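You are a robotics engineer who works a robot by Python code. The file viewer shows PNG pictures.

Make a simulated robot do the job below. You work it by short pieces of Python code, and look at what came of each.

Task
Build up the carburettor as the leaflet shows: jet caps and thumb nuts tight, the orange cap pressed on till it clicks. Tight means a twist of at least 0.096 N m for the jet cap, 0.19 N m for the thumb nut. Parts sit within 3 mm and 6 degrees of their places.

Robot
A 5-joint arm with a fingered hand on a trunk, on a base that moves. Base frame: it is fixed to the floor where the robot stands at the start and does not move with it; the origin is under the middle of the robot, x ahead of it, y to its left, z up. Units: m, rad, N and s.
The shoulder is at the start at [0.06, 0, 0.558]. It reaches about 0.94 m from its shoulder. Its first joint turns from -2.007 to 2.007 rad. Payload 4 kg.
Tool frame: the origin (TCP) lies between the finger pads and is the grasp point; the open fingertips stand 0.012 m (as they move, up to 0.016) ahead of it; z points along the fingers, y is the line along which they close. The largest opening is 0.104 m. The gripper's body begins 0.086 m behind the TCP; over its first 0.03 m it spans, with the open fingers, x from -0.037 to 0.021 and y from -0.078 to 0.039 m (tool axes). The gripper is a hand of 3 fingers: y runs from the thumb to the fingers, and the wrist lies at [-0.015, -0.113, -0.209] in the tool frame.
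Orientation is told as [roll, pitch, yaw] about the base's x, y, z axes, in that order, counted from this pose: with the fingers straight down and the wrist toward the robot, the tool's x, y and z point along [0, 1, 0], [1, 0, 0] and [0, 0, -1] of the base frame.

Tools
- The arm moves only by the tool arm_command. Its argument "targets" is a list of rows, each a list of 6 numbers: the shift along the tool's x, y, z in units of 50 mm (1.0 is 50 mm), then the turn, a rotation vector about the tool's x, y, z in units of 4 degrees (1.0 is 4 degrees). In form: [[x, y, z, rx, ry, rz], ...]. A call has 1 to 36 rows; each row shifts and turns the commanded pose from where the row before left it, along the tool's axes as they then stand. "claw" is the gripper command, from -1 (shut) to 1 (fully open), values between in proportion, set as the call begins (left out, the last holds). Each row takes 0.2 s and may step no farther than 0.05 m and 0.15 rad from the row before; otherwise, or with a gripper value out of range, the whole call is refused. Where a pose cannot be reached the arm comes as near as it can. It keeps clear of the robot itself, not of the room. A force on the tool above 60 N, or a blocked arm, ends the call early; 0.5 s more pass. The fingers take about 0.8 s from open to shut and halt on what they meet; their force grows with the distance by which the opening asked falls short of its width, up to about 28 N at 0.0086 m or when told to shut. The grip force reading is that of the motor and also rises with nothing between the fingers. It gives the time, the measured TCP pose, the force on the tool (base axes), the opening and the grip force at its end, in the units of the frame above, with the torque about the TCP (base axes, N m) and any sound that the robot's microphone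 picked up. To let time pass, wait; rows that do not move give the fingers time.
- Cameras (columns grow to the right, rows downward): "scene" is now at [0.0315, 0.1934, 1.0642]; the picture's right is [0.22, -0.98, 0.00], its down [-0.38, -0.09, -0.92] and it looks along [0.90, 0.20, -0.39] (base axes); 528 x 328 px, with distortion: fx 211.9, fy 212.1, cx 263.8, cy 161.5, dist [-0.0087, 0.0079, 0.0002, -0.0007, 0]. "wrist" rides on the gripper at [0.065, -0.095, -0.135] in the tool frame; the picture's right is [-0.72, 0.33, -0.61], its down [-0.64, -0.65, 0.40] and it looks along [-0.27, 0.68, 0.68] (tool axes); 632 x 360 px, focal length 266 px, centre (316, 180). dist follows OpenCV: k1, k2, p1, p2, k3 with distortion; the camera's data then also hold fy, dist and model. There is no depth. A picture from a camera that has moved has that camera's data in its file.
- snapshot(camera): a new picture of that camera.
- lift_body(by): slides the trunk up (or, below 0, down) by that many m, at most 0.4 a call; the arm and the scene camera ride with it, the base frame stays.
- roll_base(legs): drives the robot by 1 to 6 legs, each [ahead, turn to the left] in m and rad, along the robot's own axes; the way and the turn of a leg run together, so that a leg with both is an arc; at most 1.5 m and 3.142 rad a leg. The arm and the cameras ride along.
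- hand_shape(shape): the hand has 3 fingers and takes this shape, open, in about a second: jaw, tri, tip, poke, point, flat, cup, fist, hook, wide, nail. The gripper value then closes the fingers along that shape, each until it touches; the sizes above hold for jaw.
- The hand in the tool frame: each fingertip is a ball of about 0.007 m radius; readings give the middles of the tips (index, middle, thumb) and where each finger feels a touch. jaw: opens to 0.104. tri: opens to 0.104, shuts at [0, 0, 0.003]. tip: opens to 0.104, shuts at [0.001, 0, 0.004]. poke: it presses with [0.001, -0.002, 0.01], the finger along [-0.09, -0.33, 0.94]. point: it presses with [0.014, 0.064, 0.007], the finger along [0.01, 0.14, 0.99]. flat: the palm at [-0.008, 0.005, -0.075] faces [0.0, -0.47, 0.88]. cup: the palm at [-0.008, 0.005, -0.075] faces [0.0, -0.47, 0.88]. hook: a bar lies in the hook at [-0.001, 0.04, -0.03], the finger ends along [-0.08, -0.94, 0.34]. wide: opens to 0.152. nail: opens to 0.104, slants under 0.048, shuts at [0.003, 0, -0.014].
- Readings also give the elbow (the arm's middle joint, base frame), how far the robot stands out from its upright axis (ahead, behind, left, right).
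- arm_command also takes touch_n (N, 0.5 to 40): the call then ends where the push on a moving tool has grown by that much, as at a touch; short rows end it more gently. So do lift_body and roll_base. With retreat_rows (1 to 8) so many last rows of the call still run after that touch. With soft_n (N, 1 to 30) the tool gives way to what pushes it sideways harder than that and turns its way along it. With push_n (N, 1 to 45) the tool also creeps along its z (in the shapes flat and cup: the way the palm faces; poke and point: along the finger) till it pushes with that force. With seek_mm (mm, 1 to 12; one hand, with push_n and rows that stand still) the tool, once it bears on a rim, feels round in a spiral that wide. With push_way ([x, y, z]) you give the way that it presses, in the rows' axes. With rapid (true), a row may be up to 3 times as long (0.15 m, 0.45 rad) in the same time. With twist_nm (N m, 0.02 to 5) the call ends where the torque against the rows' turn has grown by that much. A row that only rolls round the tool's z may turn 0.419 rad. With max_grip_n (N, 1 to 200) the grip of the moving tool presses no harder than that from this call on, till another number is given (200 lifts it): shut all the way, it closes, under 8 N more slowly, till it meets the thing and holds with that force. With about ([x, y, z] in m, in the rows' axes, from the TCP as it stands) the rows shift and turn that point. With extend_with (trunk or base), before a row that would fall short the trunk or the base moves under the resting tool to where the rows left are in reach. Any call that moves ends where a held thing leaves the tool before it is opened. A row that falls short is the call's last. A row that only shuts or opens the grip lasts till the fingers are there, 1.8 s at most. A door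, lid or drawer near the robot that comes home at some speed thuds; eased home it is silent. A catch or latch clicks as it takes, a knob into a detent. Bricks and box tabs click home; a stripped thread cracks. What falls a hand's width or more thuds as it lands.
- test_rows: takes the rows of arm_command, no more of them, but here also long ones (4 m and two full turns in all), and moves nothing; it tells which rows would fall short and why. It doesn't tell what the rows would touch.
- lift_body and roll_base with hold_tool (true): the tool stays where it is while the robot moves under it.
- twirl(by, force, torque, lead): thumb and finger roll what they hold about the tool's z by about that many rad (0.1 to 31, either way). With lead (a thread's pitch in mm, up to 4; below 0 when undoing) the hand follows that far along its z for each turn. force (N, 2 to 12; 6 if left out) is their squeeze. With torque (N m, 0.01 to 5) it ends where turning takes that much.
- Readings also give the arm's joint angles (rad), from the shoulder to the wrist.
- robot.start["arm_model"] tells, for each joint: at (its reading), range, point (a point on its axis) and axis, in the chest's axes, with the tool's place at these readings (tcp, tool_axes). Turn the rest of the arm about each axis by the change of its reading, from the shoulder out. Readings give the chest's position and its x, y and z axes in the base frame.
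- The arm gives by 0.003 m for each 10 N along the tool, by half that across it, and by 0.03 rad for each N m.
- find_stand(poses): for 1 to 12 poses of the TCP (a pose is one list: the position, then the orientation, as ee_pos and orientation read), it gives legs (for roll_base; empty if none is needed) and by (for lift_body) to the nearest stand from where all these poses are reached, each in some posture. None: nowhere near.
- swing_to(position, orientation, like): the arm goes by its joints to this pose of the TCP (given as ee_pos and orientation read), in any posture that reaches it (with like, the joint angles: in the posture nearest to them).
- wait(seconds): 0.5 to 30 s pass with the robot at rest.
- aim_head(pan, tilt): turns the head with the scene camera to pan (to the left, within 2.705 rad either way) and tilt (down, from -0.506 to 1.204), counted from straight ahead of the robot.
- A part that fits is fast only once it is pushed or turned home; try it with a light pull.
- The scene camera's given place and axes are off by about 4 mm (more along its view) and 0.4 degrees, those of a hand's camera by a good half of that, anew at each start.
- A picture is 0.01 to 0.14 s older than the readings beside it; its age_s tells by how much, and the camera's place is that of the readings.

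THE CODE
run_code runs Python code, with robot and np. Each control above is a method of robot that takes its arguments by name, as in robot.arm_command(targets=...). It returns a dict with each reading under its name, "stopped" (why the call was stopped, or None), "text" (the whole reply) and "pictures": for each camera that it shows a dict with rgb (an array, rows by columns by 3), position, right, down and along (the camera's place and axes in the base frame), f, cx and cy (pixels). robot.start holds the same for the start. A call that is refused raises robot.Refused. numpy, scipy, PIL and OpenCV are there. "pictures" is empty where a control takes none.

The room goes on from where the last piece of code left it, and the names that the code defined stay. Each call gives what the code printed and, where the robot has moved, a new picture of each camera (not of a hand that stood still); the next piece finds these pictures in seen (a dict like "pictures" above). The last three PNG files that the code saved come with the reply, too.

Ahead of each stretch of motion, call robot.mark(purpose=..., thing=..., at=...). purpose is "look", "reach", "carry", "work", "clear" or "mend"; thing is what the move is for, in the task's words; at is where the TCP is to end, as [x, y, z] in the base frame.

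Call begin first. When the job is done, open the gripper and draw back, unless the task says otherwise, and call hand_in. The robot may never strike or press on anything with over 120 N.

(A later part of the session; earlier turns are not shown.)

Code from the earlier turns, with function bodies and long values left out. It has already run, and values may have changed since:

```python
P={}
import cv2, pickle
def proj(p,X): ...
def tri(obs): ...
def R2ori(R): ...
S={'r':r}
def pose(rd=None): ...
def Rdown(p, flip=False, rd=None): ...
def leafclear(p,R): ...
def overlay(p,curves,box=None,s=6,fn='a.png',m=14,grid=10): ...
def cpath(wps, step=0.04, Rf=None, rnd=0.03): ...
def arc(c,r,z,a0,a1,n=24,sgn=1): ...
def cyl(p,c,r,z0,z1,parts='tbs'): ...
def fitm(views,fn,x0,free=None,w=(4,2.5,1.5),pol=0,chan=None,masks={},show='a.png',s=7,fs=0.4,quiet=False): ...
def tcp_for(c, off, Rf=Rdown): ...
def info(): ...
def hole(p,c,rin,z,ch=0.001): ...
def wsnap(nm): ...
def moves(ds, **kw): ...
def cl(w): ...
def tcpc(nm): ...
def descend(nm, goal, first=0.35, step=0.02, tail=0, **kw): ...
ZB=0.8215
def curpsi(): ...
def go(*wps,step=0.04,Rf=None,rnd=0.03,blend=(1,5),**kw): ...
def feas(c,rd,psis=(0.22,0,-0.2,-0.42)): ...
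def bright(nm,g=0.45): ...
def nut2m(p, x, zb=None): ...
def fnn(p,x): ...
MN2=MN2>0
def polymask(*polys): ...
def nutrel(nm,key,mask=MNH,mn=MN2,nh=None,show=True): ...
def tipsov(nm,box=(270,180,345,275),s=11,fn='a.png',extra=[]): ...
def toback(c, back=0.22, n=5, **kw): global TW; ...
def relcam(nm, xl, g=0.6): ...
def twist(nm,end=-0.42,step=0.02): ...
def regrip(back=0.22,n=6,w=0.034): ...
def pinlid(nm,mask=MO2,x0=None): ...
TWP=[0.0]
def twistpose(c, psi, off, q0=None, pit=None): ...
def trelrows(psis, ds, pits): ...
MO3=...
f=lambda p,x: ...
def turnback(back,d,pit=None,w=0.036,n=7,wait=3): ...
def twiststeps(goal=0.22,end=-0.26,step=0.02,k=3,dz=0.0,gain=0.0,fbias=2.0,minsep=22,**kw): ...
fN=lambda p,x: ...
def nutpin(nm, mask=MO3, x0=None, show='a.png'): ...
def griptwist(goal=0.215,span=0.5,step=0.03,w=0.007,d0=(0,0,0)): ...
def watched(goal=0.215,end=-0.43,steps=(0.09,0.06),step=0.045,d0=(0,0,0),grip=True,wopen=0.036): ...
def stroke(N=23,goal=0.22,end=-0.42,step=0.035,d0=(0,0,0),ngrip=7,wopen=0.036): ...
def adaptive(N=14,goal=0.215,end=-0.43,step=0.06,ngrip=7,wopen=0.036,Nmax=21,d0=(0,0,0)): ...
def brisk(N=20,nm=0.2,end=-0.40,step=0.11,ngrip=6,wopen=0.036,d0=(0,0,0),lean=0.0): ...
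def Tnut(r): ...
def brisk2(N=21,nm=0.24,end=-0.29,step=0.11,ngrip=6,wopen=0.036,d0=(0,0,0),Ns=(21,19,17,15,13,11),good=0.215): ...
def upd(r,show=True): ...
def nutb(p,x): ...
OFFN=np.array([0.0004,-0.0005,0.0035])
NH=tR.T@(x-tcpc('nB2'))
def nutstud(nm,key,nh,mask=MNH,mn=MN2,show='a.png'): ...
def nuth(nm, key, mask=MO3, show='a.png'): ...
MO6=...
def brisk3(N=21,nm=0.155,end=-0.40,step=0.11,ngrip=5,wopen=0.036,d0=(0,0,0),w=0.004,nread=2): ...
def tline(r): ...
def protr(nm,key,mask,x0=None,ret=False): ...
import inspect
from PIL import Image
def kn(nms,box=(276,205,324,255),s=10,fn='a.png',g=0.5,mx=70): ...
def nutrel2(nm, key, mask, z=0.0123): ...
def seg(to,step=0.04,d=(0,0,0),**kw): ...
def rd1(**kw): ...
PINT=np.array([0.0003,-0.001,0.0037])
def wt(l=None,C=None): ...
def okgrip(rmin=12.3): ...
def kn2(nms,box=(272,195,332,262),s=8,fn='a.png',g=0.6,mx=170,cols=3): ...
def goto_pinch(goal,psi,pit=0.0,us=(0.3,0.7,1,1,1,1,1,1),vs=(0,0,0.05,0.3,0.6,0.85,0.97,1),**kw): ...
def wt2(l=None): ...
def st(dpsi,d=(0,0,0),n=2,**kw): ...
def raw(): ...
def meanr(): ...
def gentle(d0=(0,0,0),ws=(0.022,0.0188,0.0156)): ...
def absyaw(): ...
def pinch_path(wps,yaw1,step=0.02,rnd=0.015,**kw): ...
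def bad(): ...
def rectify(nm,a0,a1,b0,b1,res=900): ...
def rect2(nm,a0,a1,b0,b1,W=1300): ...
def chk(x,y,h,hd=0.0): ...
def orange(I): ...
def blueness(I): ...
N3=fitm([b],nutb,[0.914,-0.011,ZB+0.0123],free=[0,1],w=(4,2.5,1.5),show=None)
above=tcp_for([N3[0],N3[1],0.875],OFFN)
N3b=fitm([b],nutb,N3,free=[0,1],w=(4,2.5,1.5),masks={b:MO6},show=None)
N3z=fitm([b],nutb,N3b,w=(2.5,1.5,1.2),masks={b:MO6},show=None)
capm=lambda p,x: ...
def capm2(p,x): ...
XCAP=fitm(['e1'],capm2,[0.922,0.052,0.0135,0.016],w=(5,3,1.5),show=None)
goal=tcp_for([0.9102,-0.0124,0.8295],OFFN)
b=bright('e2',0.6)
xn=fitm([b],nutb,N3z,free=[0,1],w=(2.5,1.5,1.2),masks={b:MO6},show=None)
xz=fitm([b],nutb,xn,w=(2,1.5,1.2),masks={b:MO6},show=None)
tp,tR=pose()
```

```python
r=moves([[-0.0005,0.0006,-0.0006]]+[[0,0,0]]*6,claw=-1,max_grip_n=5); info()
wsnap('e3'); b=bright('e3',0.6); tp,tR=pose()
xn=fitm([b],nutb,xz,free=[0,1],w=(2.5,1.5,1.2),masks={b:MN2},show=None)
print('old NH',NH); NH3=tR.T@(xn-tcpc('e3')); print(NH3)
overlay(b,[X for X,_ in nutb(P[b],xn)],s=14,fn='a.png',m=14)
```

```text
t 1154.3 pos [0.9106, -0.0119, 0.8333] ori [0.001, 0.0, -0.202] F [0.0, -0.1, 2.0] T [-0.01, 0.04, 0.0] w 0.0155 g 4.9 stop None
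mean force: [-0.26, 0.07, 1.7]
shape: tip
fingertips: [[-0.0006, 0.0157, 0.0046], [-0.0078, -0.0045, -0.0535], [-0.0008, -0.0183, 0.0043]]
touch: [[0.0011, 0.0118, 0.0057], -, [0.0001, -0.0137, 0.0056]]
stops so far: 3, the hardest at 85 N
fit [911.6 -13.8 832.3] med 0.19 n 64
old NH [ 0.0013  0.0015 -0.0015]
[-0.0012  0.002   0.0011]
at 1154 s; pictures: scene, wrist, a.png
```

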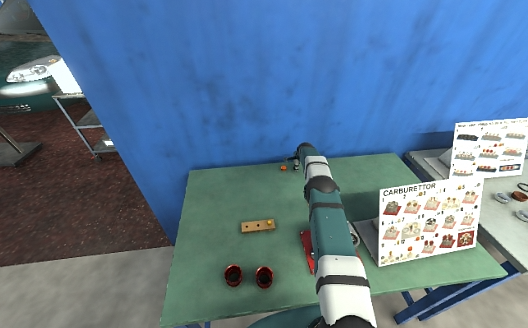

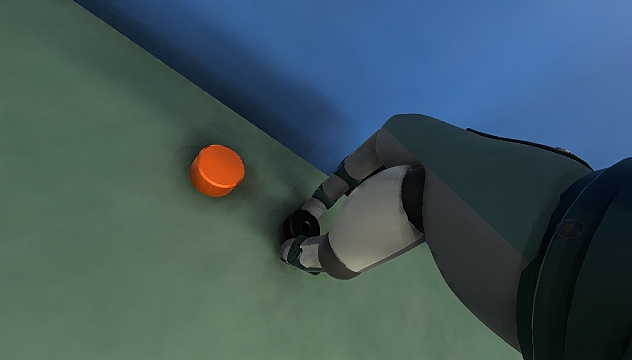

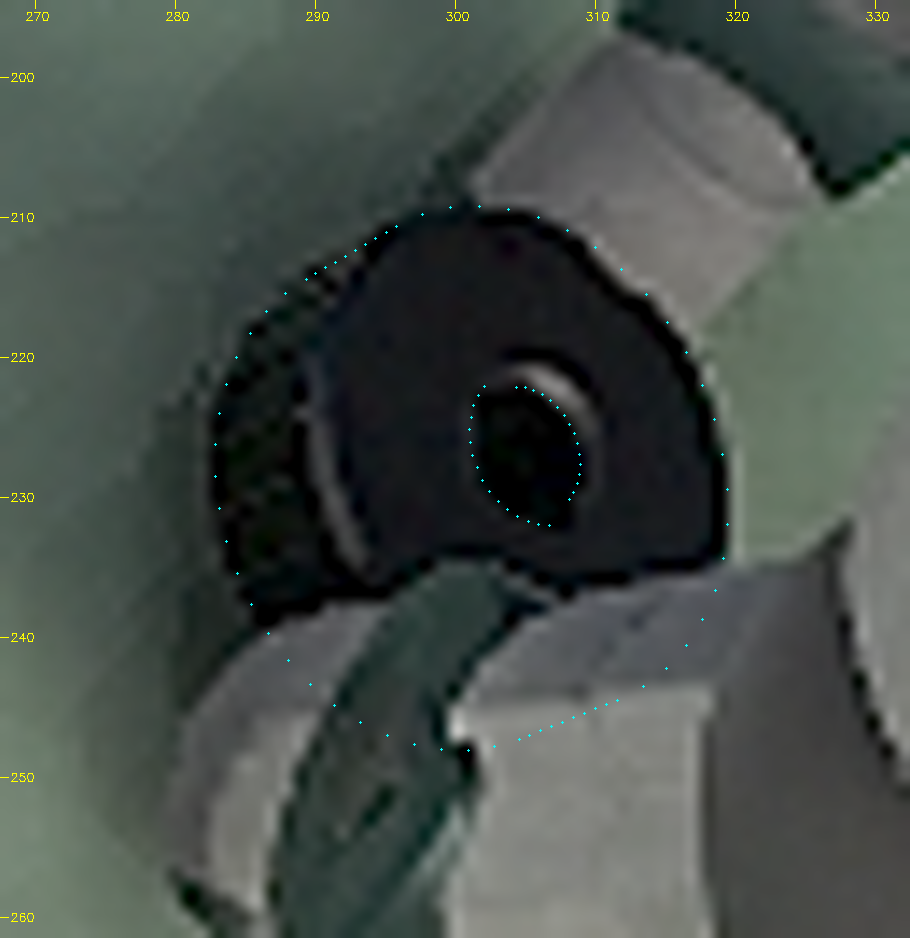

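```python
robot.mark(purpose='carry',thing='thumb nut (third) to the right stud',at=[0.482,-0.086,0.946])
NH3=np.array([0.0002,0.0002,-0.0013]); tp,tR=pose()
goal=tcp_for([0.4821,-0.0861,0.981],NH3); wps=[tp+[0,0,0.06],[0.72,-0.02,0.985],[0.54,-0.06,1.0],goal]
ps=cpath(wps,0.04,rnd=0.05); print(len(ps),min(leafclear(*x) for x in ps))
r=go(*wps,step=0.04,rnd=0.05); info()
wsnap('e4'); x6,xn,sp=nutstud('e4','sR',NH3)
```

```text
15 0.032670630422709096
t 1157.9 pos [0.4812, -0.0866, 0.978] ori [0.001, 0.001, -0.592] F [0.2, 1.1, -1.3] T [-0.01, 0.0, 0.01] w 0.0151 g 4.9 stop None
   err [-0.6225 -0.4453 -1.7   ] [ 0.0014  0.0003 -0.0011]
shape: tip
fingertips: [[0.0002, 0.0172, 0.0039], [-0.0088, -0.0036, -0.0559], [-0.0007, -0.0169, 0.0044]]
touch: [[0.0013, 0.0117, 0.0043], -, [-0.0023, -0.0116, 0.0044]]
stops so far: 3, the hardest at 85 N
fit [424.5 -28.7 930.3  -1.4   0.    0. ] med 0.26 n 252
yaw,roll,pitch [-0.82  0.    0.  ]
fit [482.3 -87.  979.6] med 0.18 n 61
nut-stud mm [0.44 0.04] nut foot over lid 36.94 moved in hand [-0.08 -0.89  0.  ]
at 1158 s; pictures: scene, wrist, a.png
```

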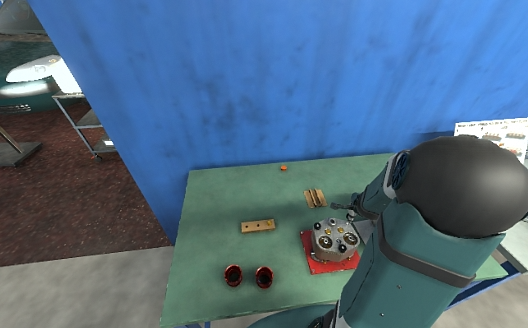

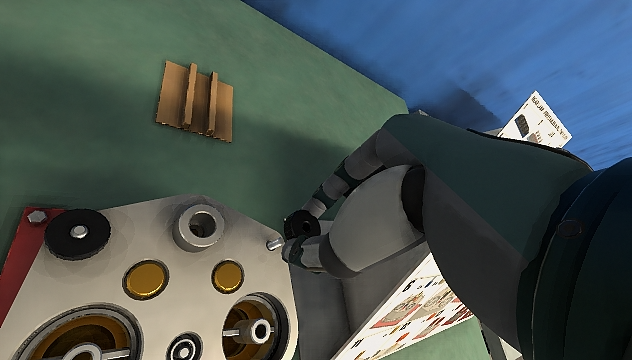

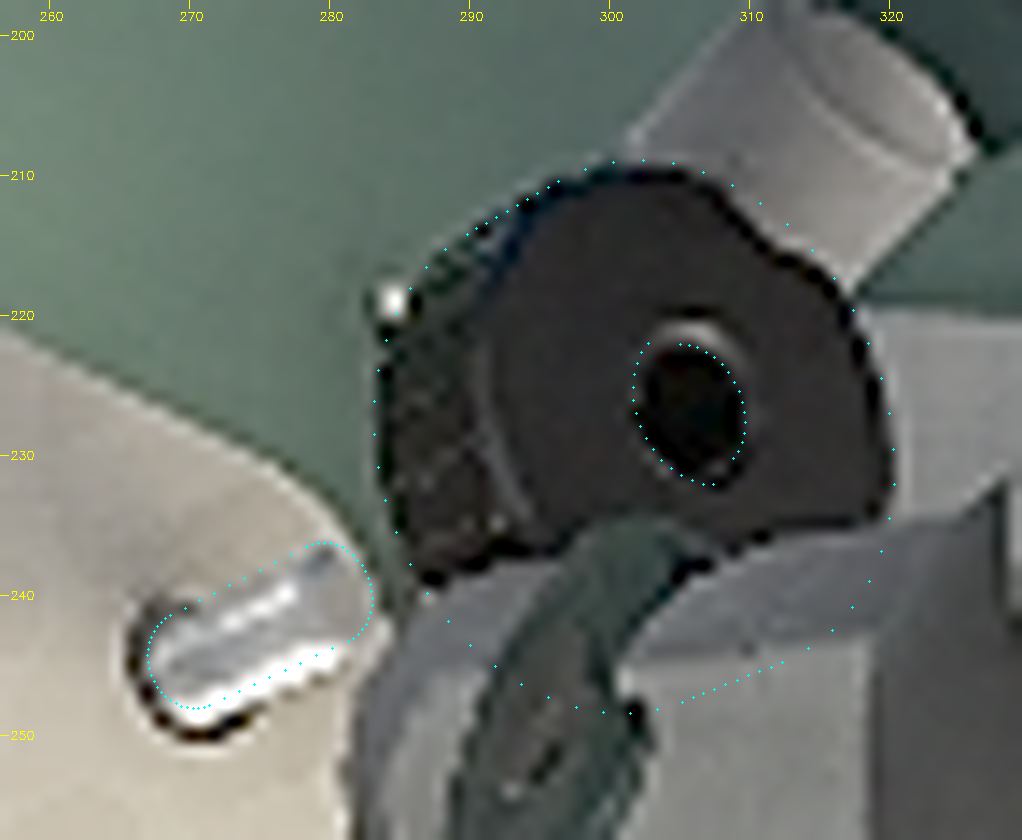

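```python
xs=fitm(['e4'],lambda p,x: cyl(p,x[:2],0.00275,x6[2]+0.003,x6[2]+0.0149,'ts'),sp,w=(2,1.5,1.0),show=None); print('stud direct - model',(xs-sp)*1000)
SOFF3=(xs-sp)*0.6
d=np.r_[sp+SOFF3-xn[:2],-0.0185]; print(d*1000)
r=descend('e4',tcpc('e4')+d,step=0.01,touch_n=3)
wsnap('e5'); x6,xn,sp=nutstud('e5','sR',NH3); print((xn[:2]-sp-SOFF3)*1000)
```

```text
fit [481.2 -87.9] med 0.28 n 36
stud direct - model [-0.736 -0.865]
[ -0.8783  -0.5585 -18.5   ]
t 1159.4 pos [0.4812, -0.088, 0.9599] ori [-0.001, 0.001, -0.592] F [-0.2, -0.6, -0.3] T [0.01, 0.01, -0.01] w 0.0151 g 4.6 stop None
fit [424.6 -28.4 930.6  -1.8   0.    0. ] med 0.22 n 230
yaw,roll,pitch [-1.05  0.    0.  ]
fit [480.9 -88.8 961.4] med 0.15 n 59
nut-stud mm [-0.79 -1.79] nut foot over lid 18.47 moved in hand [-0.15 -1.03  0.  ]
[-0.3508 -1.2678]
at 1159 s; pictures: scene, wrist, a.png
```

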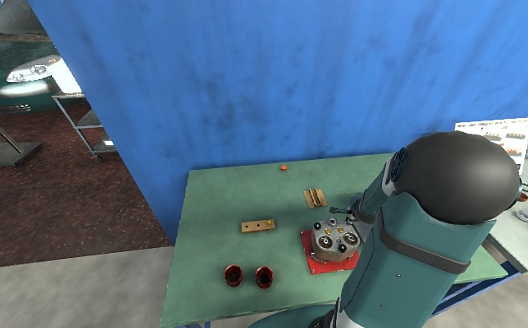

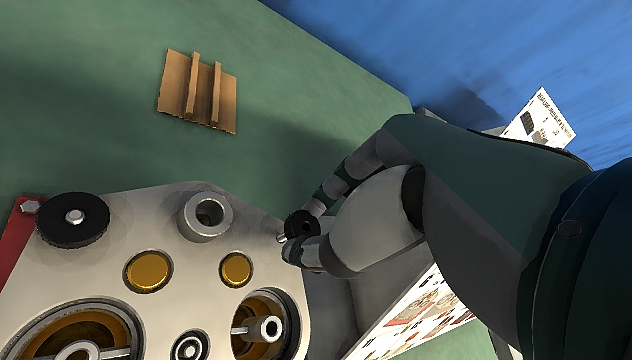

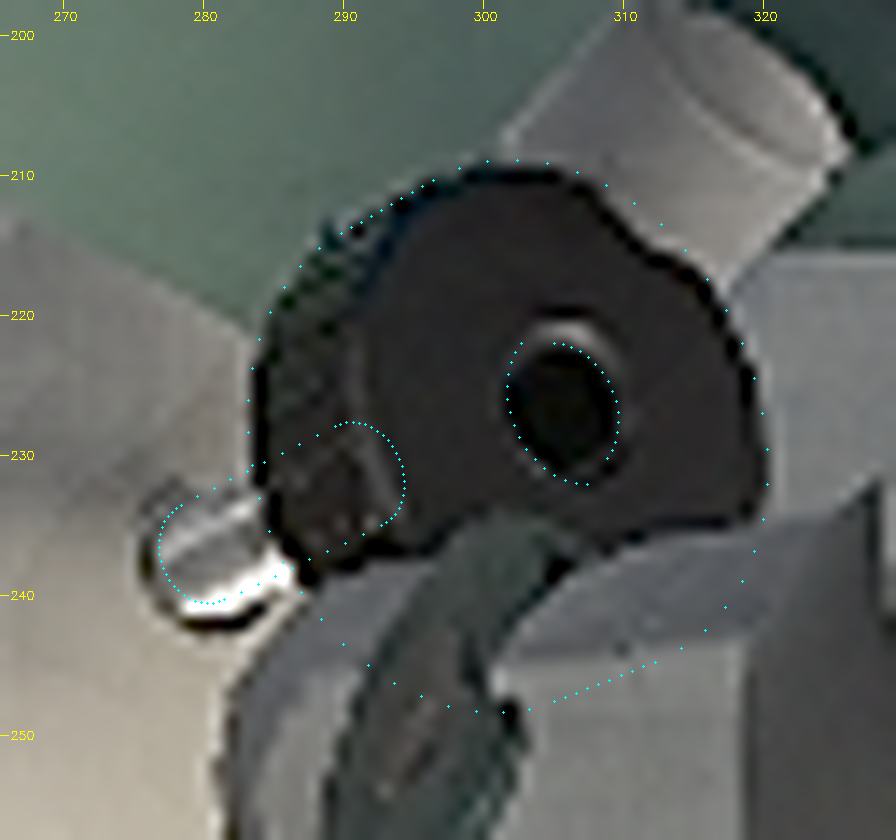

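```python
r=moves([[0.0002,0.0010,-0.0003]]+[[0,0,-0.0013]]*12,touch_n=3,soft_n=1); info()
wsnap('e6'); x6,xn,sp=nutstud('e6','sR',NH3); print((xn[:2]-sp-SOFF3)*1000)
```

```text
EXTRA {'stopped in row 13': "the force on the tool changed by as much as was asked; the commanded pose now lies on the row's line, as far along as the tool got"}
t 1162.5 pos [0.4809, -0.087, 0.946] ori [0.0, 0.001, -0.59] F [0.1, 1.2, 0.8] T [0.02, -0.03, -0.06] w 0.0153 g 5.1 stop stopped in row 13: the force on the tool changed by as much as was asked; the commanded pose now lies on the row's line, as far along as the tool got
shape: tip
fingertips: [[0.0003, 0.0162, 0.0037], [-0.0088, -0.0036, -0.0559], [0.0007, -0.0172, 0.0041]]
touch: [[0.0012, 0.0122, 0.0043], -, [-0.0017, -0.0116, 0.0038]]
stops so far: 3, the hardest at 85 N
stopped in row 13: the force on the tool changed by as much as was asked; the commanded pose now lies on the row's line, as far along as the tool got
fit [424.3 -28.  930.7  -1.9   0.    0. ] med 0.26 n 220
yaw,roll,pitch [-1.11  0.    0.  ]
fit [480.9 -86.8 947.5] med 0.26 n 49
nut-stud mm [-0.53 -0.02] nut foot over lid 4.5 moved in hand [-0.12 -0.33  0.  ]
[-0.0903  0.5017]
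at 1163 s; pictures: scene, wrist, a.png
```

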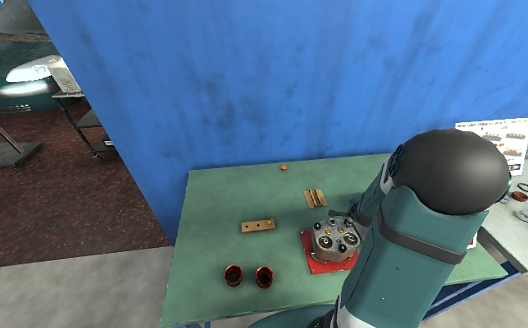

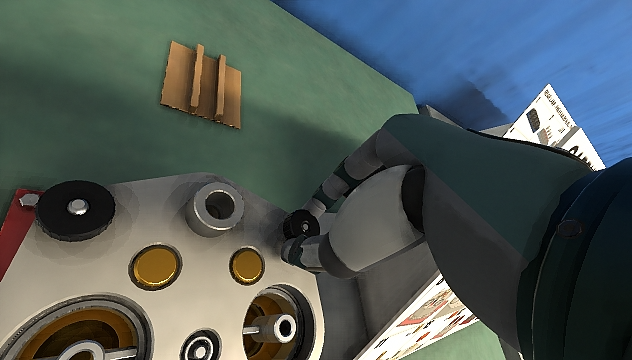

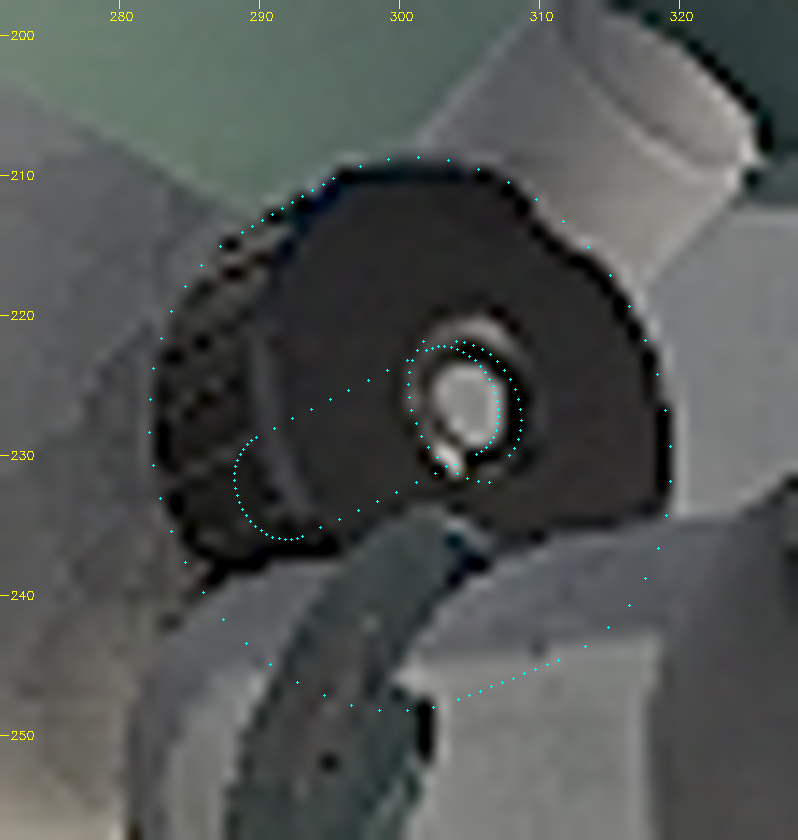

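```python
robot.mark(purpose='work',thing='thumb nut (right stud)',at=[0.481,-0.087,0.9425])
r=upd(robot.twirl(by=9,force=9,torque=0.05,lead=1.2)); print(r['fingers rolled'],r['strokes'])
wsnap('e7'); R,pin,xn=nuth('e7','sR',MO3,show='a.png')
```

```text
t 1188.8 pos [0.4795, -0.0871, 0.945] ori [-0.001, 0.001, -0.591] F [0.1, -0.4, 0.0] T [-0.02, 0.01, 0.0] w 0.0192 g 0.1 stop None
9.006 13
fit [424.7 -28.3 930.6  -1.8   0.    0. ] med 0.28 n 226
yaw,roll,pitch [-1.02  0.    0.  ]
fit [ 57.9 -58.1  14.5] med 0.17 n 66
pinch [ 56.2575 -57.0557  10.4553] pinch-nut [-1.6246  1.0793] nut top 14.521895378580808
at 1189 s; pictures: scene, wrist, a.png
```

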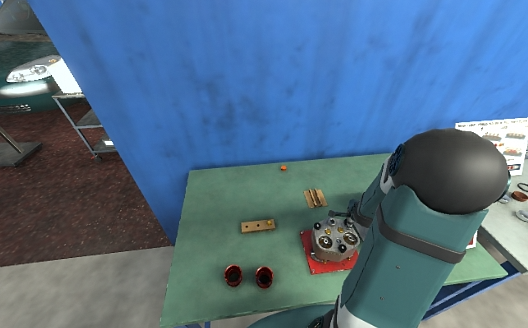

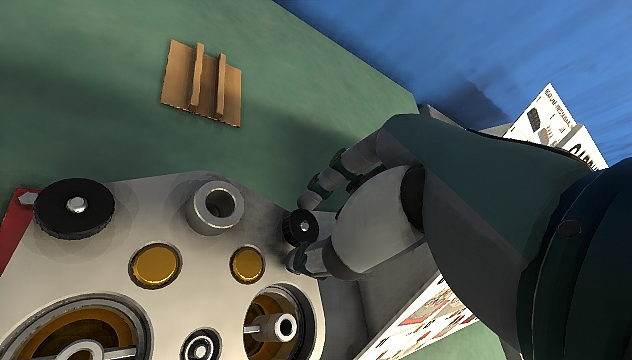

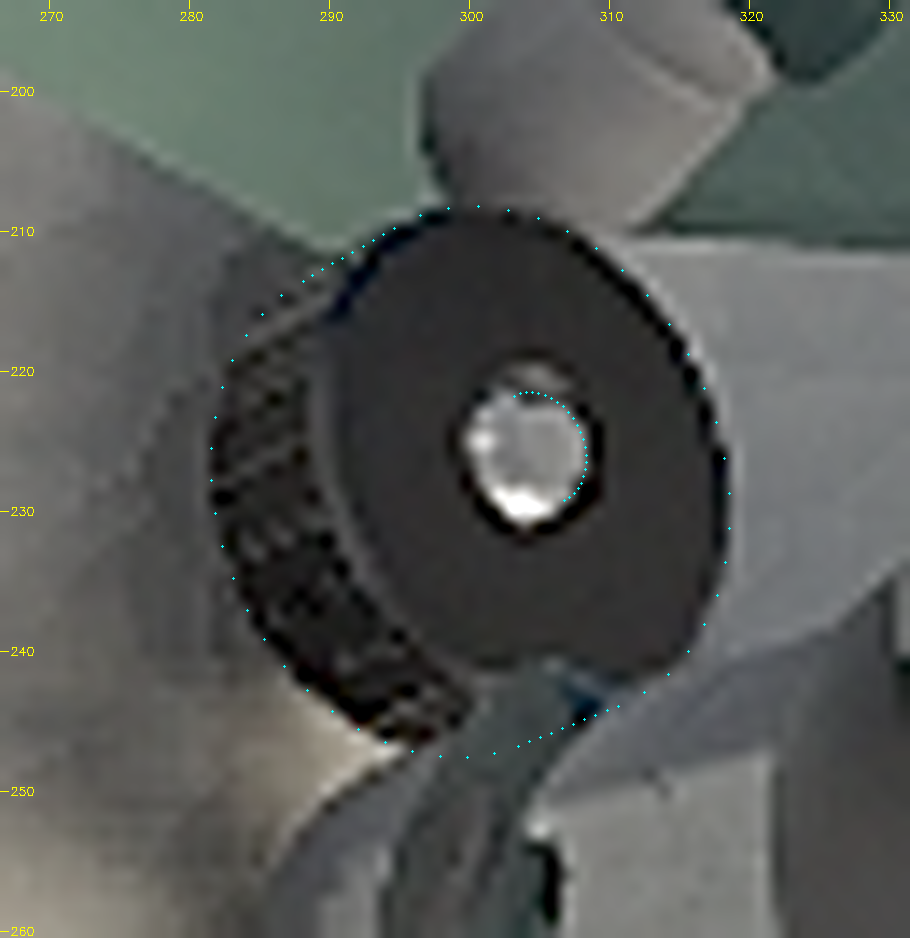

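```python
r=upd(robot.twirl(by=14,force=9,torque=0.05,lead=0.95)); print(r['fingers rolled'],r['strokes'])
wsnap('e8'); R,pin,xn=nuth('e8','sR',MO3,show='a.png')
```

```text
t 1223.1 pos [0.4809, -0.0866, 0.9432] ori [-0.002, -0.001, -0.591] F [-0.4, -0.8, 0.0] T [0.0, 0.01, 0.0] w 0.0298 g 0.1 stop the twist at the wrist rose to the torque asked for
11.729 16
fit [424.2 -27.7 930.5  -1.8   0.    0. ] med 0.27 n 228
yaw,roll,pitch [-1.05  0.    0.  ]
fit [ 57.9 -58.   12.5] med 0.15 n 61
pinch [ 56.6277 -57.0101   8.972 ] pinch-nut [-1.2241  0.9991] nut top 12.473617843995068
at 1223 s; pictures: scene, wrist, a.png
```

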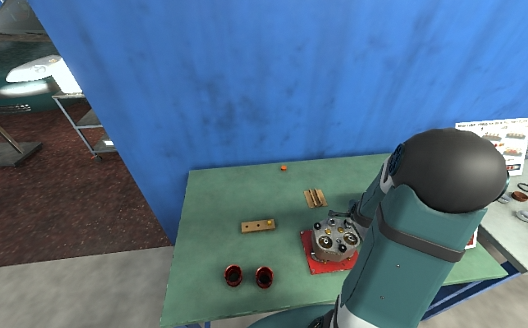

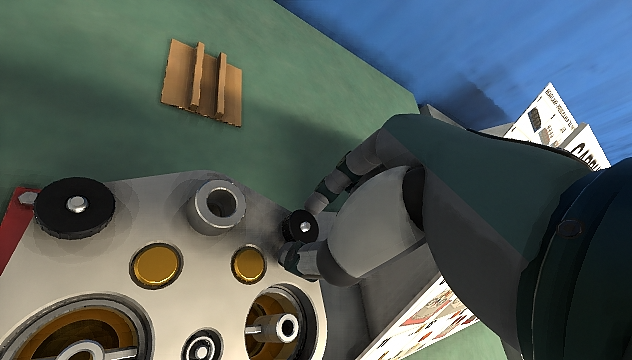

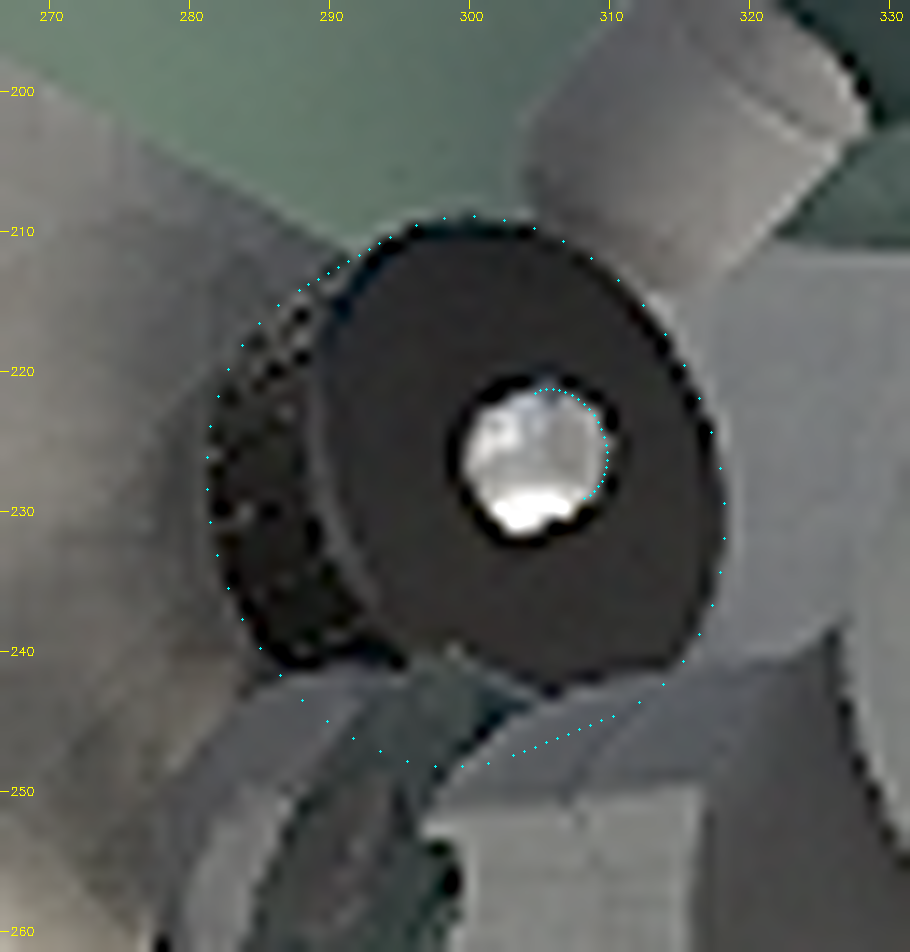

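```python
C0=np.array([0.4814,-0.0868,0.9305]); tp,tR=pose(); TW={'p':tp,'psi':0.0}; TWP[0]=0.0; PIN=PINT
ps0=R2ori(Rdown(TW['p']))[2]; print(curpsi())
for ps in (0.42,0.2,0,-0.2,-0.35,-0.45,-0.5):
    a,b,q,e=twistpose(C0+[0,0,0.0083],ps0+ps,PIN); print(ps,round(e*1000,2),q.round(3),round(leafclear(a,b),3))
d=C0+[0,0,0.0083]-(tp+tR@PIN); print(d*1000)
turnback(0.40,d,w=0.034,n=6,wait=1); wt2(); tp,tR=pose(); print((tp+tR@PIN-C0)*1000)
wsnap('e9'); R,pin,xn=nuth('e9','sR',MO6,show=None)
```

```text
0.0021527951355970742
0.42 0.0 [ 0.549  0.269  2.496 -0.326 -0.475] 0.075
0.2 0.0 [ 0.574  0.268  2.467 -0.251 -0.225] 0.05
0 0.0 [ 0.595  0.269  2.466 -0.239 -0.   ] 0.032
-0.2 0.0 [ 0.615  0.271  2.486 -0.274  0.226] 0.022
-0.35 0.0 [ 0.629  0.276  2.517 -0.337  0.4  ] 0.026
-0.45 0.0 [ 0.637  0.283  2.544 -0.401  0.521] 0.03
-0.5 0.0 [ 0.64   0.29   2.56  -0.443  0.582] 0.026
[ 1.1643 -0.9981 -0.6984]
t 1224.9 pos [0.4807, -0.0868, 0.9431] ori [-0.286, 0.003, -0.191] F [0.0, 0.0, 0.8] T [0.0, 0.03, 0.03] w 0.0354 g 0.1 stop None
1224.9 yaw -0.19 w 35.4 N  0.1 T  0.03 [0.0, 0.03] [0.  0.  0.8] I  r23.5 a-0.26 z 8.6 x-0.2| T  r25.7 a-0.12 z10.8 x-1.0| 
[-1.836  -0.5504  8.9687]
fit [423.5 -28.  930.8  -0.9   0.    0. ] med 0.22 n 258
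yaw,roll,pitch [-0.51  0.    0.  ]
fit [ 58.  -58.3  12.4] med 0.18 n 72
pinch [ 56.4715 -58.5706   8.0866] pinch-nut [-1.5159 -0.3066] nut top 12.382853417550605
at 1225 s; pictures: scene, wrist
```

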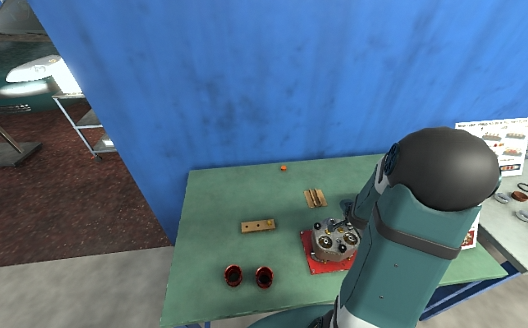

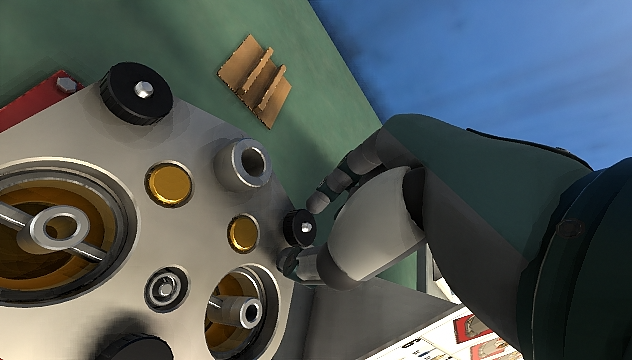

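```python
def calmstroke(d0,end=-0.46,goal=0.232):
    H=[]
    upd(robot.arm_command(targets=trelrows([TW['psi']]*2,[d0]*2,[0]*2),claw=cl(0.022),max_grip_n=15),False); wt2()
    upd(robot.arm_command(targets=[[0]*6],claw=cl(0.0188)),False); wt2()
    if not bad():
        H.append(st(-0.04,n=1,claw=cl(0.0156)))
        while TW['psi']>end+0.02 and not bad():
            if H[-1]>0.15: H.append(st(-min(0.045,TW['psi']-end),n=1,max_grip_n=18))
            else: H.append(st(-min(0.08,TW['psi']-end),n=1))
            if len(H)>=3 and np.mean(H[-3:])>goal: break
    print(np.round(H,2),meanr(),TW['psi'])
    upd(robot.arm_command(targets=[[0]*6]*2,claw=cl(0.034)),False); wt2(); return H
H=calmstroke((0.0012,0.0001,0))
```

```text
1227.0 yaw -0.19 w 26.3 N 13.9 T -0.00 [0.01, -0.01] [-1.5 -1.3 -0.1] I* r18.5 a-0.12 z 7.4 x 1.0| T* r16.7 a-0.23 z10.2 x-0.4| 
        touch-centre [[-0.9, -5.4, -0.1], None, [1.3, 6.2, 0.7]] pinch [1.5 0.4 7.6]
1227.7 yaw -0.19 w 22.7 N 14.5 T  0.01 [-0.01, -0.01] [-1.7 -0.5 -0.2] I* r17.5 a-0.10 z 7.0 x 1.2| T* r15.5 a-0.21 z 8.6 x-0.5| 
        touch-centre [[-0.9, -5.4, -0.3], None, [0.4, 4.5, 0.3]] pinch [1.5 0.6 7.4]
1228.4 yaw -0.23 w 22.2 N 15.0 T  0.08 [0.03, 0.02] [-2.1 -0.1 -0.9] I* r17.3 a-0.16 z 7.2 x 0.7| T* r15.2 a-0.22 z 9.2 x-1.2| 
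        touch-centre [[-1.5, -2.9, -1.7], None, [0.5, 5.0, -1.4]] pinch [1.7 0.6 7.7]
1228.9 yaw -0.31 w 22.1 N 14.7 T  0.14 [0.0, 0.02] [-0.6  1.9 -0.5] I* r18.1 a-0.18 z 7.8 x 1.3| T* r16.8 a-0.24 z 9.2 x-2.5| 
        touch-centre [[-2.2, -4.2, -1.1], None, [2.7, 5.3, -0.6]] pinch [1.8 0.8 7.7]
1229.7 yaw -0.39 w 22.1 N 15.7 T  0.13 [0.03, 0.0] [-1.   1.4 -0.9] I* r17.2 a-0.20 z 7.5 x 1.3| T* r18.1 a-0.35 z 9.6 x-2.8| 
        touch-centre [[-2.2, -4.3, -0.8], None, [2.3, 5.2, 0.5]] pinch [1.2 1.9 7.4]
1230.2 yaw -0.46 w 22.1 N 14.1 T  0.16 [0.0, 0.0] [-3.7  0.1  1. ] I* r17.8 a-0.32 z 8.3 x 1.3| T* r17.0 a-0.45 z 9.2 x-1.7| 
        touch-centre [[-1.4, -4.3, -0.5], None, [1.0, 5.4, -1.2]] pinch [1.7 0.9 8.1]
1230.7 yaw -0.51 w 21.1 N 18.0 T  0.22 [-0.03, -0.02] [-4.  -0.5  0.3] I* r16.1 a-0.34 z 8.5 x 1.2| T* r17.1 a-0.50 z 8.8 x-1.7| 
        touch-centre [[-0.7, -3.4, -0.1], None, [1.5, 4.8, -1.0]] pinch [1.8 1.1 7.9]
1231.3 yaw -0.55 w 20.9 N 18.0 T  0.19 [-0.06, 0.0] [-2.9 -1.  -0.3] I* r16.6 a-0.42 z 8.8 x 1.1| T* r17.7 a-0.50 z 9.3 x-2.0| 
        touch-centre [[-1.5, -3.2, 0.4], None, [2.3, 5.8, -0.7]] pinch [1.4 0.8 8. ]
1232.0 yaw -0.60 w 20.7 N 17.4 T  0.14 [-0.01, 0.01] [-5.4 -3.2 -1. ] I* r16.3 a-0.57 z 7.5 x-0.2| T* r17.9 a-0.53 z 7.5 x-1.9| 
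        touch-centre [[0.4, -3.9, 0.1], None, [1.9, 4.8, 0.5]] pinch [0.7 0.7 6.7]
1233.0 yaw -0.68 w 20.9 N 18.0 T  0.14 [-0.03, 0.0] [-7.2 -4.3 -1. ] I* r14.2 a-0.66 z 8.6 x-0.2| T* r17.5 a-0.67 z 8.8 x-0.6| 
        touch-centre [[1.0, -3.8, -0.7], None, [0.6, 3.7, -0.7]] pinch [0.2 0.8 8.6]
1233.6 yaw -0.76 w 20.4 N 16.3 T  0.07 [0.0, 0.02] [-3.7  1.5  0.1] I* r13.6 a-0.66 z 7.9 x-0.2| T* r18.5 a-1.16 z 9.4 x 5.8| 
        touch-centre [[1.0, -3.8, -1.3], None, [-1.7, 4.7, -0.2]] pinch [0.5 2.  8. ]
1234.2 yaw -0.84 w 21.1 N 18.4 T  0.10 [-0.02, -0.01] [-1.1  4.1 -1.1] I* r13.7 a-0.71 z 8.2 x-0.2| T* r19.1 a-1.15 z10.0 x 3.9| 
        touch-centre [[1.2, -3.5, -1.4], None, [-0.8, 4.9, -0.1]] pinch [1.  2.3 8.3]
1234.9 yaw -0.92 w 21.6 N 18.0 T  0.06 [-0.03, -0.02] [-0.2  6.3  0.1] I* r12.5 a-0.74 z 9.2 x 0.4| T* r18.7 a-1.15 z 9.3 x 2.4| 
        touch-centre [[0.7, -2.5, 0.6], None, [-0.4, 5.1, 0.5]] pinch [1.1 2.5 8.2]
1235.6 yaw -1.01 w 21.6 N 18.0 T  0.08 [-0.03, -0.04] [1.9 5.7 0.5] I* r12.1 a-0.82 z 9.4 x 0.4| T* r18.2 a-1.15 z10.3 x 1.1| 
        touch-centre [[0.1, -2.5, 0.0], None, [0.0, 4.2, 1.7]] pinch [1.1 2.8 8.4]
1236.2 yaw -1.05 w 21.7 N 17.9 T  0.08 [0.03, -0.01] [1.1 6.9 0.1] I* r12.0 a-0.86 z 9.2 x 0.4| T* r18.3 a-1.19 z10.2 x 1.1| 
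        touch-centre [[0.7, -2.8, -0.2], None, [0.4, 4.0, 0.6]] pinch [1.2 2.8 8.2]
[0.08 0.14 0.13 0.16 0.22 0.19 0.14 0.14 0.07 0.1  0.06 0.08 0.08] 14.959445176877383 -0.46
1237.7 yaw -1.05 w 35.8 N  0.0 T -0.01 [0.0, 0.04] [-0.1  1.5  0.3] I  r24.7 a-0.98 z 7.5 x 0.4| T  r24.9 a-1.08 z 8.3 x-0.5|
at 1238 s; pictures: scene, wrist
```

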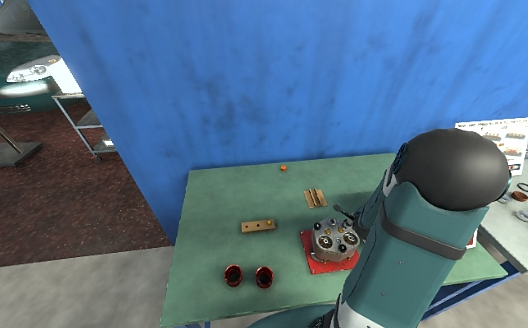

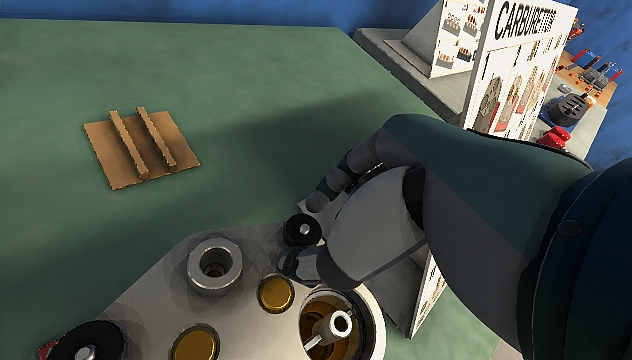

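```python
C0=np.array([0.4812,-0.0862,0.9305])
tp,tR=pose(); c=tp+tR@PIN; print((c-C0)*1000); d=C0+[0.0004,0.0,0.0083]-c; print(d*1000)
turnback(0.33,d,w=0.034,n=9,wait=0); wt2(); tp,tR=pose(); print((tp+tR@PIN-C0)*1000)
wsnap('e10'); R,pin,xn=nuth('e10','sR',MO6,show=None)
```

```text
[1.4347 0.4284 7.8189]
[-1.0347 -0.4284  0.4811]
t 1240.2 pos [0.4825, -0.0872, 0.9431] ori [-0.237, 0.0, -0.256] F [-0.6, -0.4, 0.6] T [0.03, -0.01, 0.02] w 0.0357 g 0.0 stop None
1240.2 yaw -0.26 w 35.7 N  0.0 T  0.02 [0.03, -0.01] [-0.6 -0.4  0.6] I  r25.4 a-0.30 z 8.5 x 0.4| T  r24.2 a-0.18 z 9.9 x-0.5| 
[ 0.1865 -1.3051  8.933 ]
fit [425.2 -27.1 930.4  -1.1   0.    0. ] med 0.25 n 252
yaw,roll,pitch [-0.66  0.    0.  ]
fit [ 58.2 -58.2  12.3] med 0.2 n 75
pinch [ 57.2171 -59.5898   9.6567] pinch-nut [-0.9657 -1.3402] nut top 12.344327953464973
at 1240 s; pictures: scene, wrist
```

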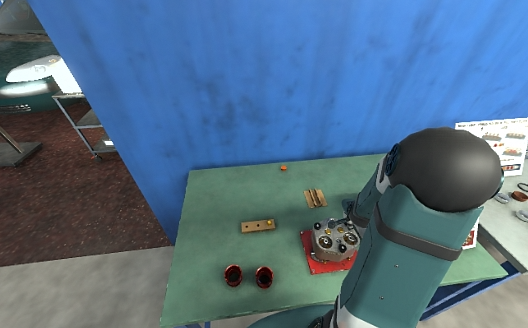

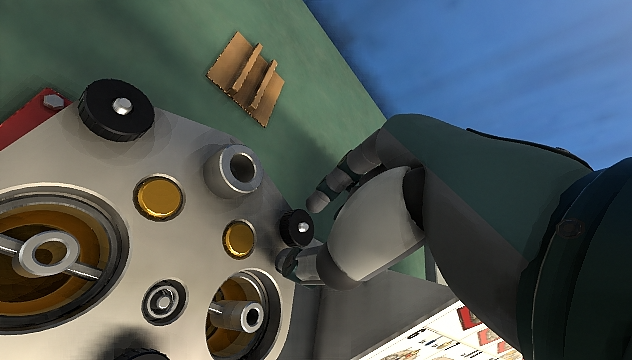

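```python
def calmstroke(d0,end=-0.46,goal=0.228):
    H=[]
    def fb():
        F=np.array(S['r']['force'])[:2]+np.array([1.0,0])@np.array([[np.cos(absyaw()),np.sin(absyaw())],[0,0]]); n=np.linalg.norm(F)
        return np.r_[F/n*min(0.0005,0.00012*n),0] if n>1.8 else np.zeros(3)
    upd(robot.arm_command(targets=trelrows([TW['psi']]*2,[d0]*2,[0]*2),claw=cl(0.022),max_grip_n=15),False); wt2()
    upd(robot.arm_command(targets=[[0]*6],claw=cl(0.0188)),False); wt2()
    if not bad():
        H.append(st(-0.04,n=1,d=fb(),claw=cl(0.0156)))
        while TW['psi']>end+0.02 and not bad():
            if H[-1]>0.13: H.append(st(-min(0.04,TW['psi']-end),n=1,d=fb(),max_grip_n=18))
            else: H.append(st(-min(0.07,TW['psi']-end),n=1,d=fb()))
            if len(H)>=3 and np.mean(H[-3:])>goal: break
            if len(H)>=4 and max(H)>0.18 and np.mean(H[-2:])<0.14: break
    print(np.round(H,2),meanr(),TW['psi'])
    upd(robot.arm_command(targets=[[0]*6]*2,claw=cl(0.034)),False); wt2(); return H
H=calmstroke((0.0001,0.0011,-0.0007))
```

```text
1241.1 yaw -0.26 w 24.9 N 11.7 T -0.01 [0.0, 0.01] [-0.2 -1.4  0.6] I  r19.0 a-0.34 z 9.7 x 0.3| T* r18.9 a-0.15 z 9.8 x-0.2| 
        touch-centre [None, None, [0.5, 8.4, -0.2]] pinch [-0.2 -1.6  9.8]
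1241.8 yaw -0.26 w 21.6 N 12.6 T  0.02 [0.0, -0.04] [-0.5 -0.2  0.1] I* r16.4 a-0.24 z 9.9 x 2.0| T* r17.7 a-0.16 z10.9 x-0.3| 
        touch-centre [[-2.0, -3.9, 0.5], None, [0.6, 6.1, 0.1]] pinch [-0.2 -1.5  9.5]
1242.6 yaw -0.30 w 21.0 N 15.1 T  0.02 [-0.02, -0.03] [-0.1 -0.3  0.7] I* r16.6 a-0.26 z 9.8 x 2.0| T* r16.9 a-0.19 z11.4 x-0.6| 
        touch-centre [[-1.7, -4.4, -0.8], None, [1.1, 4.7, 0.5]] pinch [ 0.  -1.2  9.5]
1243.1 yaw -0.37 w 21.1 N 14.9 T  0.09 [-0.02, -0.03] [ 0.4 -0.5  0.7] I* r16.8 a-0.31 z 9.9 x 2.0| T* r16.7 a-0.29 z11.2 x-0.6| 
        touch-centre [[-1.9, -4.1, 0.1], None, [0.0, 5.3, 0.1]] pinch [ 0.3 -0.9  9.4]
1244.3 yaw -0.44 w 21.7 N 14.6 T  0.14 [-0.05, 0.0] [-0.3 -0.1  0.2] I* r17.1 a-0.38 z 9.8 x 2.0| T* r16.8 a-0.29 z10.6 x-1.6| 
        touch-centre [[-2.1, -3.8, -0.1], None, [1.1, 5.7, -0.1]] pinch [ 0.5 -1.   9.3]
1245.4 yaw -0.48 w 20.9 N 17.1 T  0.19 [-0.01, -0.01] [ 1.4 -0.1  0.5] I* r16.6 a-0.55 z10.0 x-0.2| T* r17.0 a-0.36 z11.3 x-1.0| 
        touch-centre [[-0.2, -4.3, -0.1], None, [0.9, 5.0, 0.6]] pinch [ 0.1 -0.9  9.3]
1245.8 yaw -0.51 w 20.7 N 17.7 T  0.23 [0.02, -0.01] [ 1.2  1.7 -0.6] I* r16.8 a-0.60 z 9.9 x-0.2| T* r16.8 a-0.38 z11.3 x-1.0| 
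        touch-centre [[-0.8, -4.0, 0.0], None, [1.8, 5.2, 0.7]] pinch [ 0.2 -1.2  9.3]
1246.2 yaw -0.55 w 20.7 N 17.7 T  0.25 [-0.02, 0.01] [ 0.2  0.1 -0.2] I* r16.9 a-0.62 z 9.9 x-0.2| T* r16.7 a-0.43 z11.3 x-1.0| 
        touch-centre [[-0.3, -4.0, -0.1], None, [2.3, 4.4, -0.1]] pinch [ 0.4 -1.   9.3]
1246.8 yaw -0.60 w 20.7 N 18.0 T  0.27 [-0.02, 0.02] [-0.3 -0.2  0. ] I* r16.8 a-0.65 z 9.9 x-0.2| T* r16.7 a-0.49 z11.3 x-1.0| 
        touch-centre [[-0.5, -3.9, 0.2], None, [1.1, 5.8, -0.7]] pinch [ 0.5 -0.8  9.3]
[0.02 0.09 0.14 0.19 0.23 0.25 0.27] 16.719449751711327 -0.009999999999999995
1248.7 yaw -0.60 w 37.2 N  0.0 T  0.02 [-0.03, -0.03] [0.1 0.  0.2] I  r25.3 a-0.60 z 9.4 x 0.3| T  r23.8 a-0.56 z10.0 x-0.6|
at 1249 s; pictures: scene, wrist
```

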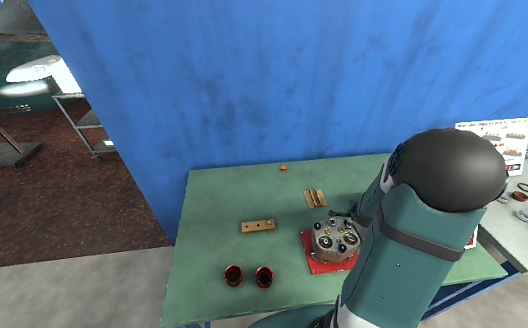

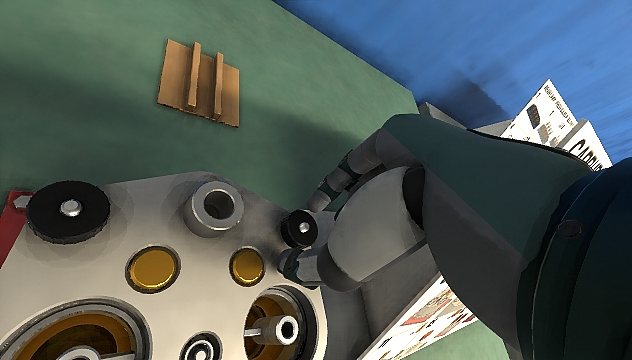

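```python
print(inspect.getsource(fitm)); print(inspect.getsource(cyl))
def cropat(nm,c,half=45,s=6):
    uv=proj(P[nm],np.array([c]))[0]; I=P[nm]['rgb']; Ip=cv2.copyMakeBorder(I,100,100,100,100,cv2.BORDER_CONSTANT)
    u,v=int(uv[0])+100,int(uv[1])+100; return cv2.resize(Ip[v-half:v+half,u-half:u+half],None,fx=s,fy=s,interpolation=cv2.INTER_LANCZOS4)
Image.fromarray(np.hstack([cropat(nm,[0.582,0.193,0.845],36,6) for nm in ('c11','c10','e0')])).save('a.png')
```

```text
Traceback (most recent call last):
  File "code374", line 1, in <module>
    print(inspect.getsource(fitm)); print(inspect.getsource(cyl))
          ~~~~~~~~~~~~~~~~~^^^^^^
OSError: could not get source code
at 1249 s; pictures: none, as the robot has not moved
```

```python
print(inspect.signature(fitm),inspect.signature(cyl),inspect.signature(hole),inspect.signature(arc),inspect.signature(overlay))
def cropat(nm,c,half=45,s=6):
    uv=proj(P[nm],np.array([c]))[0]; I=P[nm]['rgb']; Ip=cv2.copyMakeBorder(I,100,100,100,100,cv2.BORDER_CONSTANT)
    u,v=int(uv[0])+100,int(uv[1])+100; return cv2.resize(Ip[v-half:v+half,u-half:u+half],None,fx=s,fy=s,interpolation=cv2.INTER_LANCZOS4)
Image.fromarray(np.hstack([cropat(nm,[0.582,0.193,0.845],36,6) for nm in ('c11','c10','e0')])).save('a.png')
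```

```text
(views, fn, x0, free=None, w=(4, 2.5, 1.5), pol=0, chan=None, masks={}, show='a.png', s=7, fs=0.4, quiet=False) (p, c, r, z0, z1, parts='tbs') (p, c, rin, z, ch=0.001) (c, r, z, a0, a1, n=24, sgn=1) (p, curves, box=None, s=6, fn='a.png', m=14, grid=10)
at 1249 s; pictures: a.png
```

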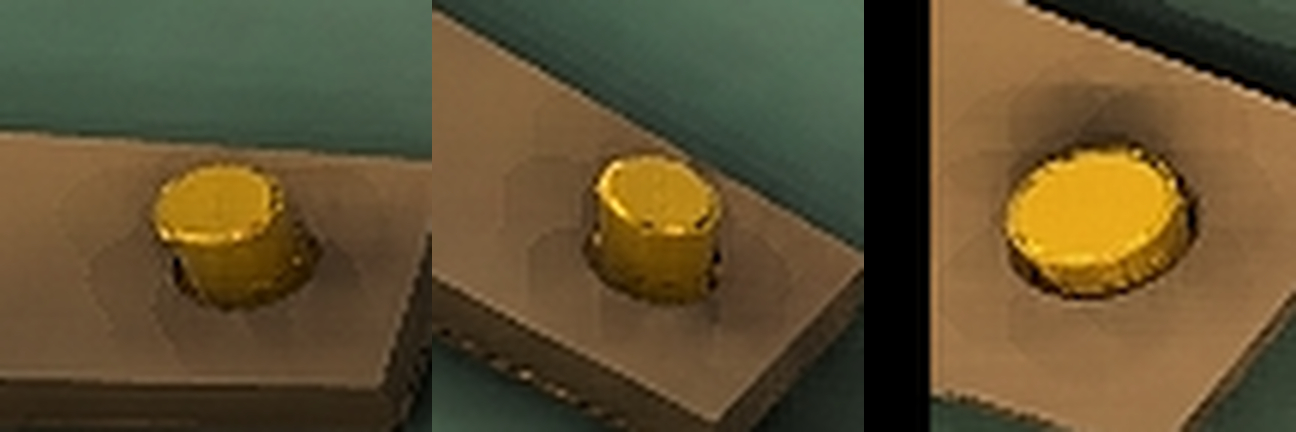

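```python
def yel(I):
    I=I.astype(float); return 255*(I[...,1]-I[...,2])/(I[...,1]+I[...,2]+20)
vm=lambda p,x: cyl(p,x[:2],x[3],x[2]-0.008,x[2]-0.0004,'ts')
views=['c11','c10','e0','c12','c9']
XV=fitm(views,vm,[0.582,0.193,0.851,0.007],w=(4,2.5,1.5),chan=yel,show='a.png'); print(XV)
for v in views: fitm([v],vm,XV,free=[0,1],w=(2.5,1.5),chan=yel,show=None)
# block top: front corner seen in c11 / c10
print(tri)
```

```text
fit [583.2 193.3 849.9   7.7] med 0.38 n 176
[0.5832 0.1933 0.8499 0.0077]
fit [582.7 193.1 849.9   7.7] med 0.4 n 34
fit [581.3 192.2 849.9   7.7] med 0.31 n 37
fit [583.4 193.4 849.9   7.7] med 0.36 n 41
fit [583.3 193.5 849.9   7.7] med 0.19 n 40
fit [585.7 193.6 849.9   7.7] med 0.23 n 36
<function tri at 0x7f2750f89a80>
at 1249 s; pictures: a.png
```

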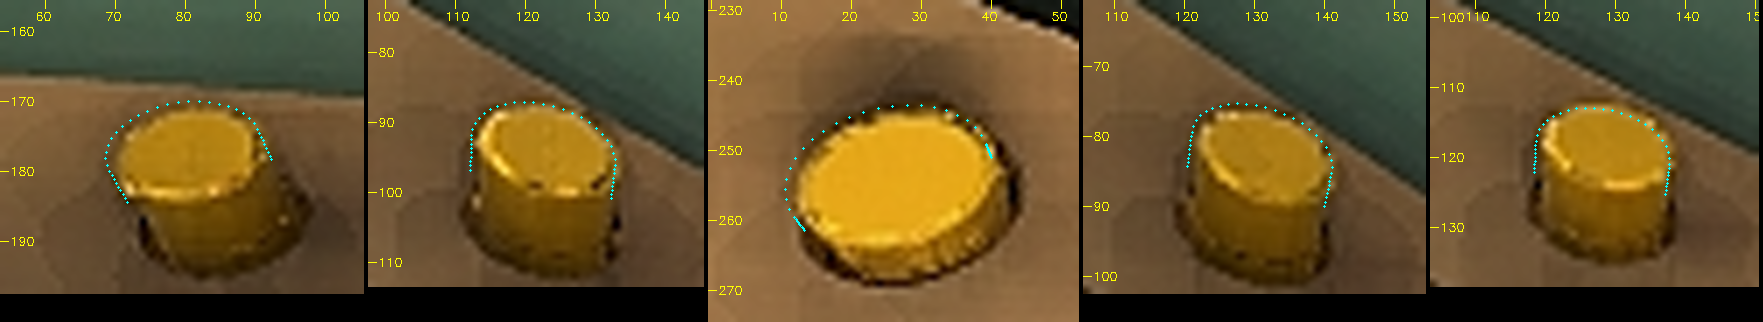

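```python
robot.mark(purpose='reach',thing='yellow needle valve',at=[0.583,0.193,0.850])
tp,tR=pose(); above=tcp_for([0.583,0.193,0.880],OFFN)
wps=[tp+[0,0,0.05],[0.53,0.06,0.995],[0.583,0.193,0.94],above]
r=go(*wps,step=0.04,rnd=0.04,claw=cl(0.030))
wsnap('v0')
vm2=lambda p,x: cyl(p,x[:2],x[3],x[2]-0.009,x[2]-0.0004,'ts')
xv=fitm(['v0'],vm2,[0.583,0.193,0.850,0.007],free=[0,1,3],w=(4,2.5,1.5),masks={'v0':MO6},show=None)
overlay('v0',[X for X,_ in vm2(P['v0'],xv)],s=14,fn='a.png',m=18)
```

```text
t 1251.5 pos [0.5825, 0.1924, 0.8835] ori [-0.001, 0.005, 0.103] F [0.2, 0.0, -0.1] T [-0.01, -0.04, -0.02] w 0.0283 g 0.1 stop None
   err [-1.0385 -0.2535  0.    ] [-0.0015  0.0049  0.0001]
fit [583.3 191.7 850.    6.8] med 0.42 n 42
at 1252 s; pictures: scene, wrist, a.png
```

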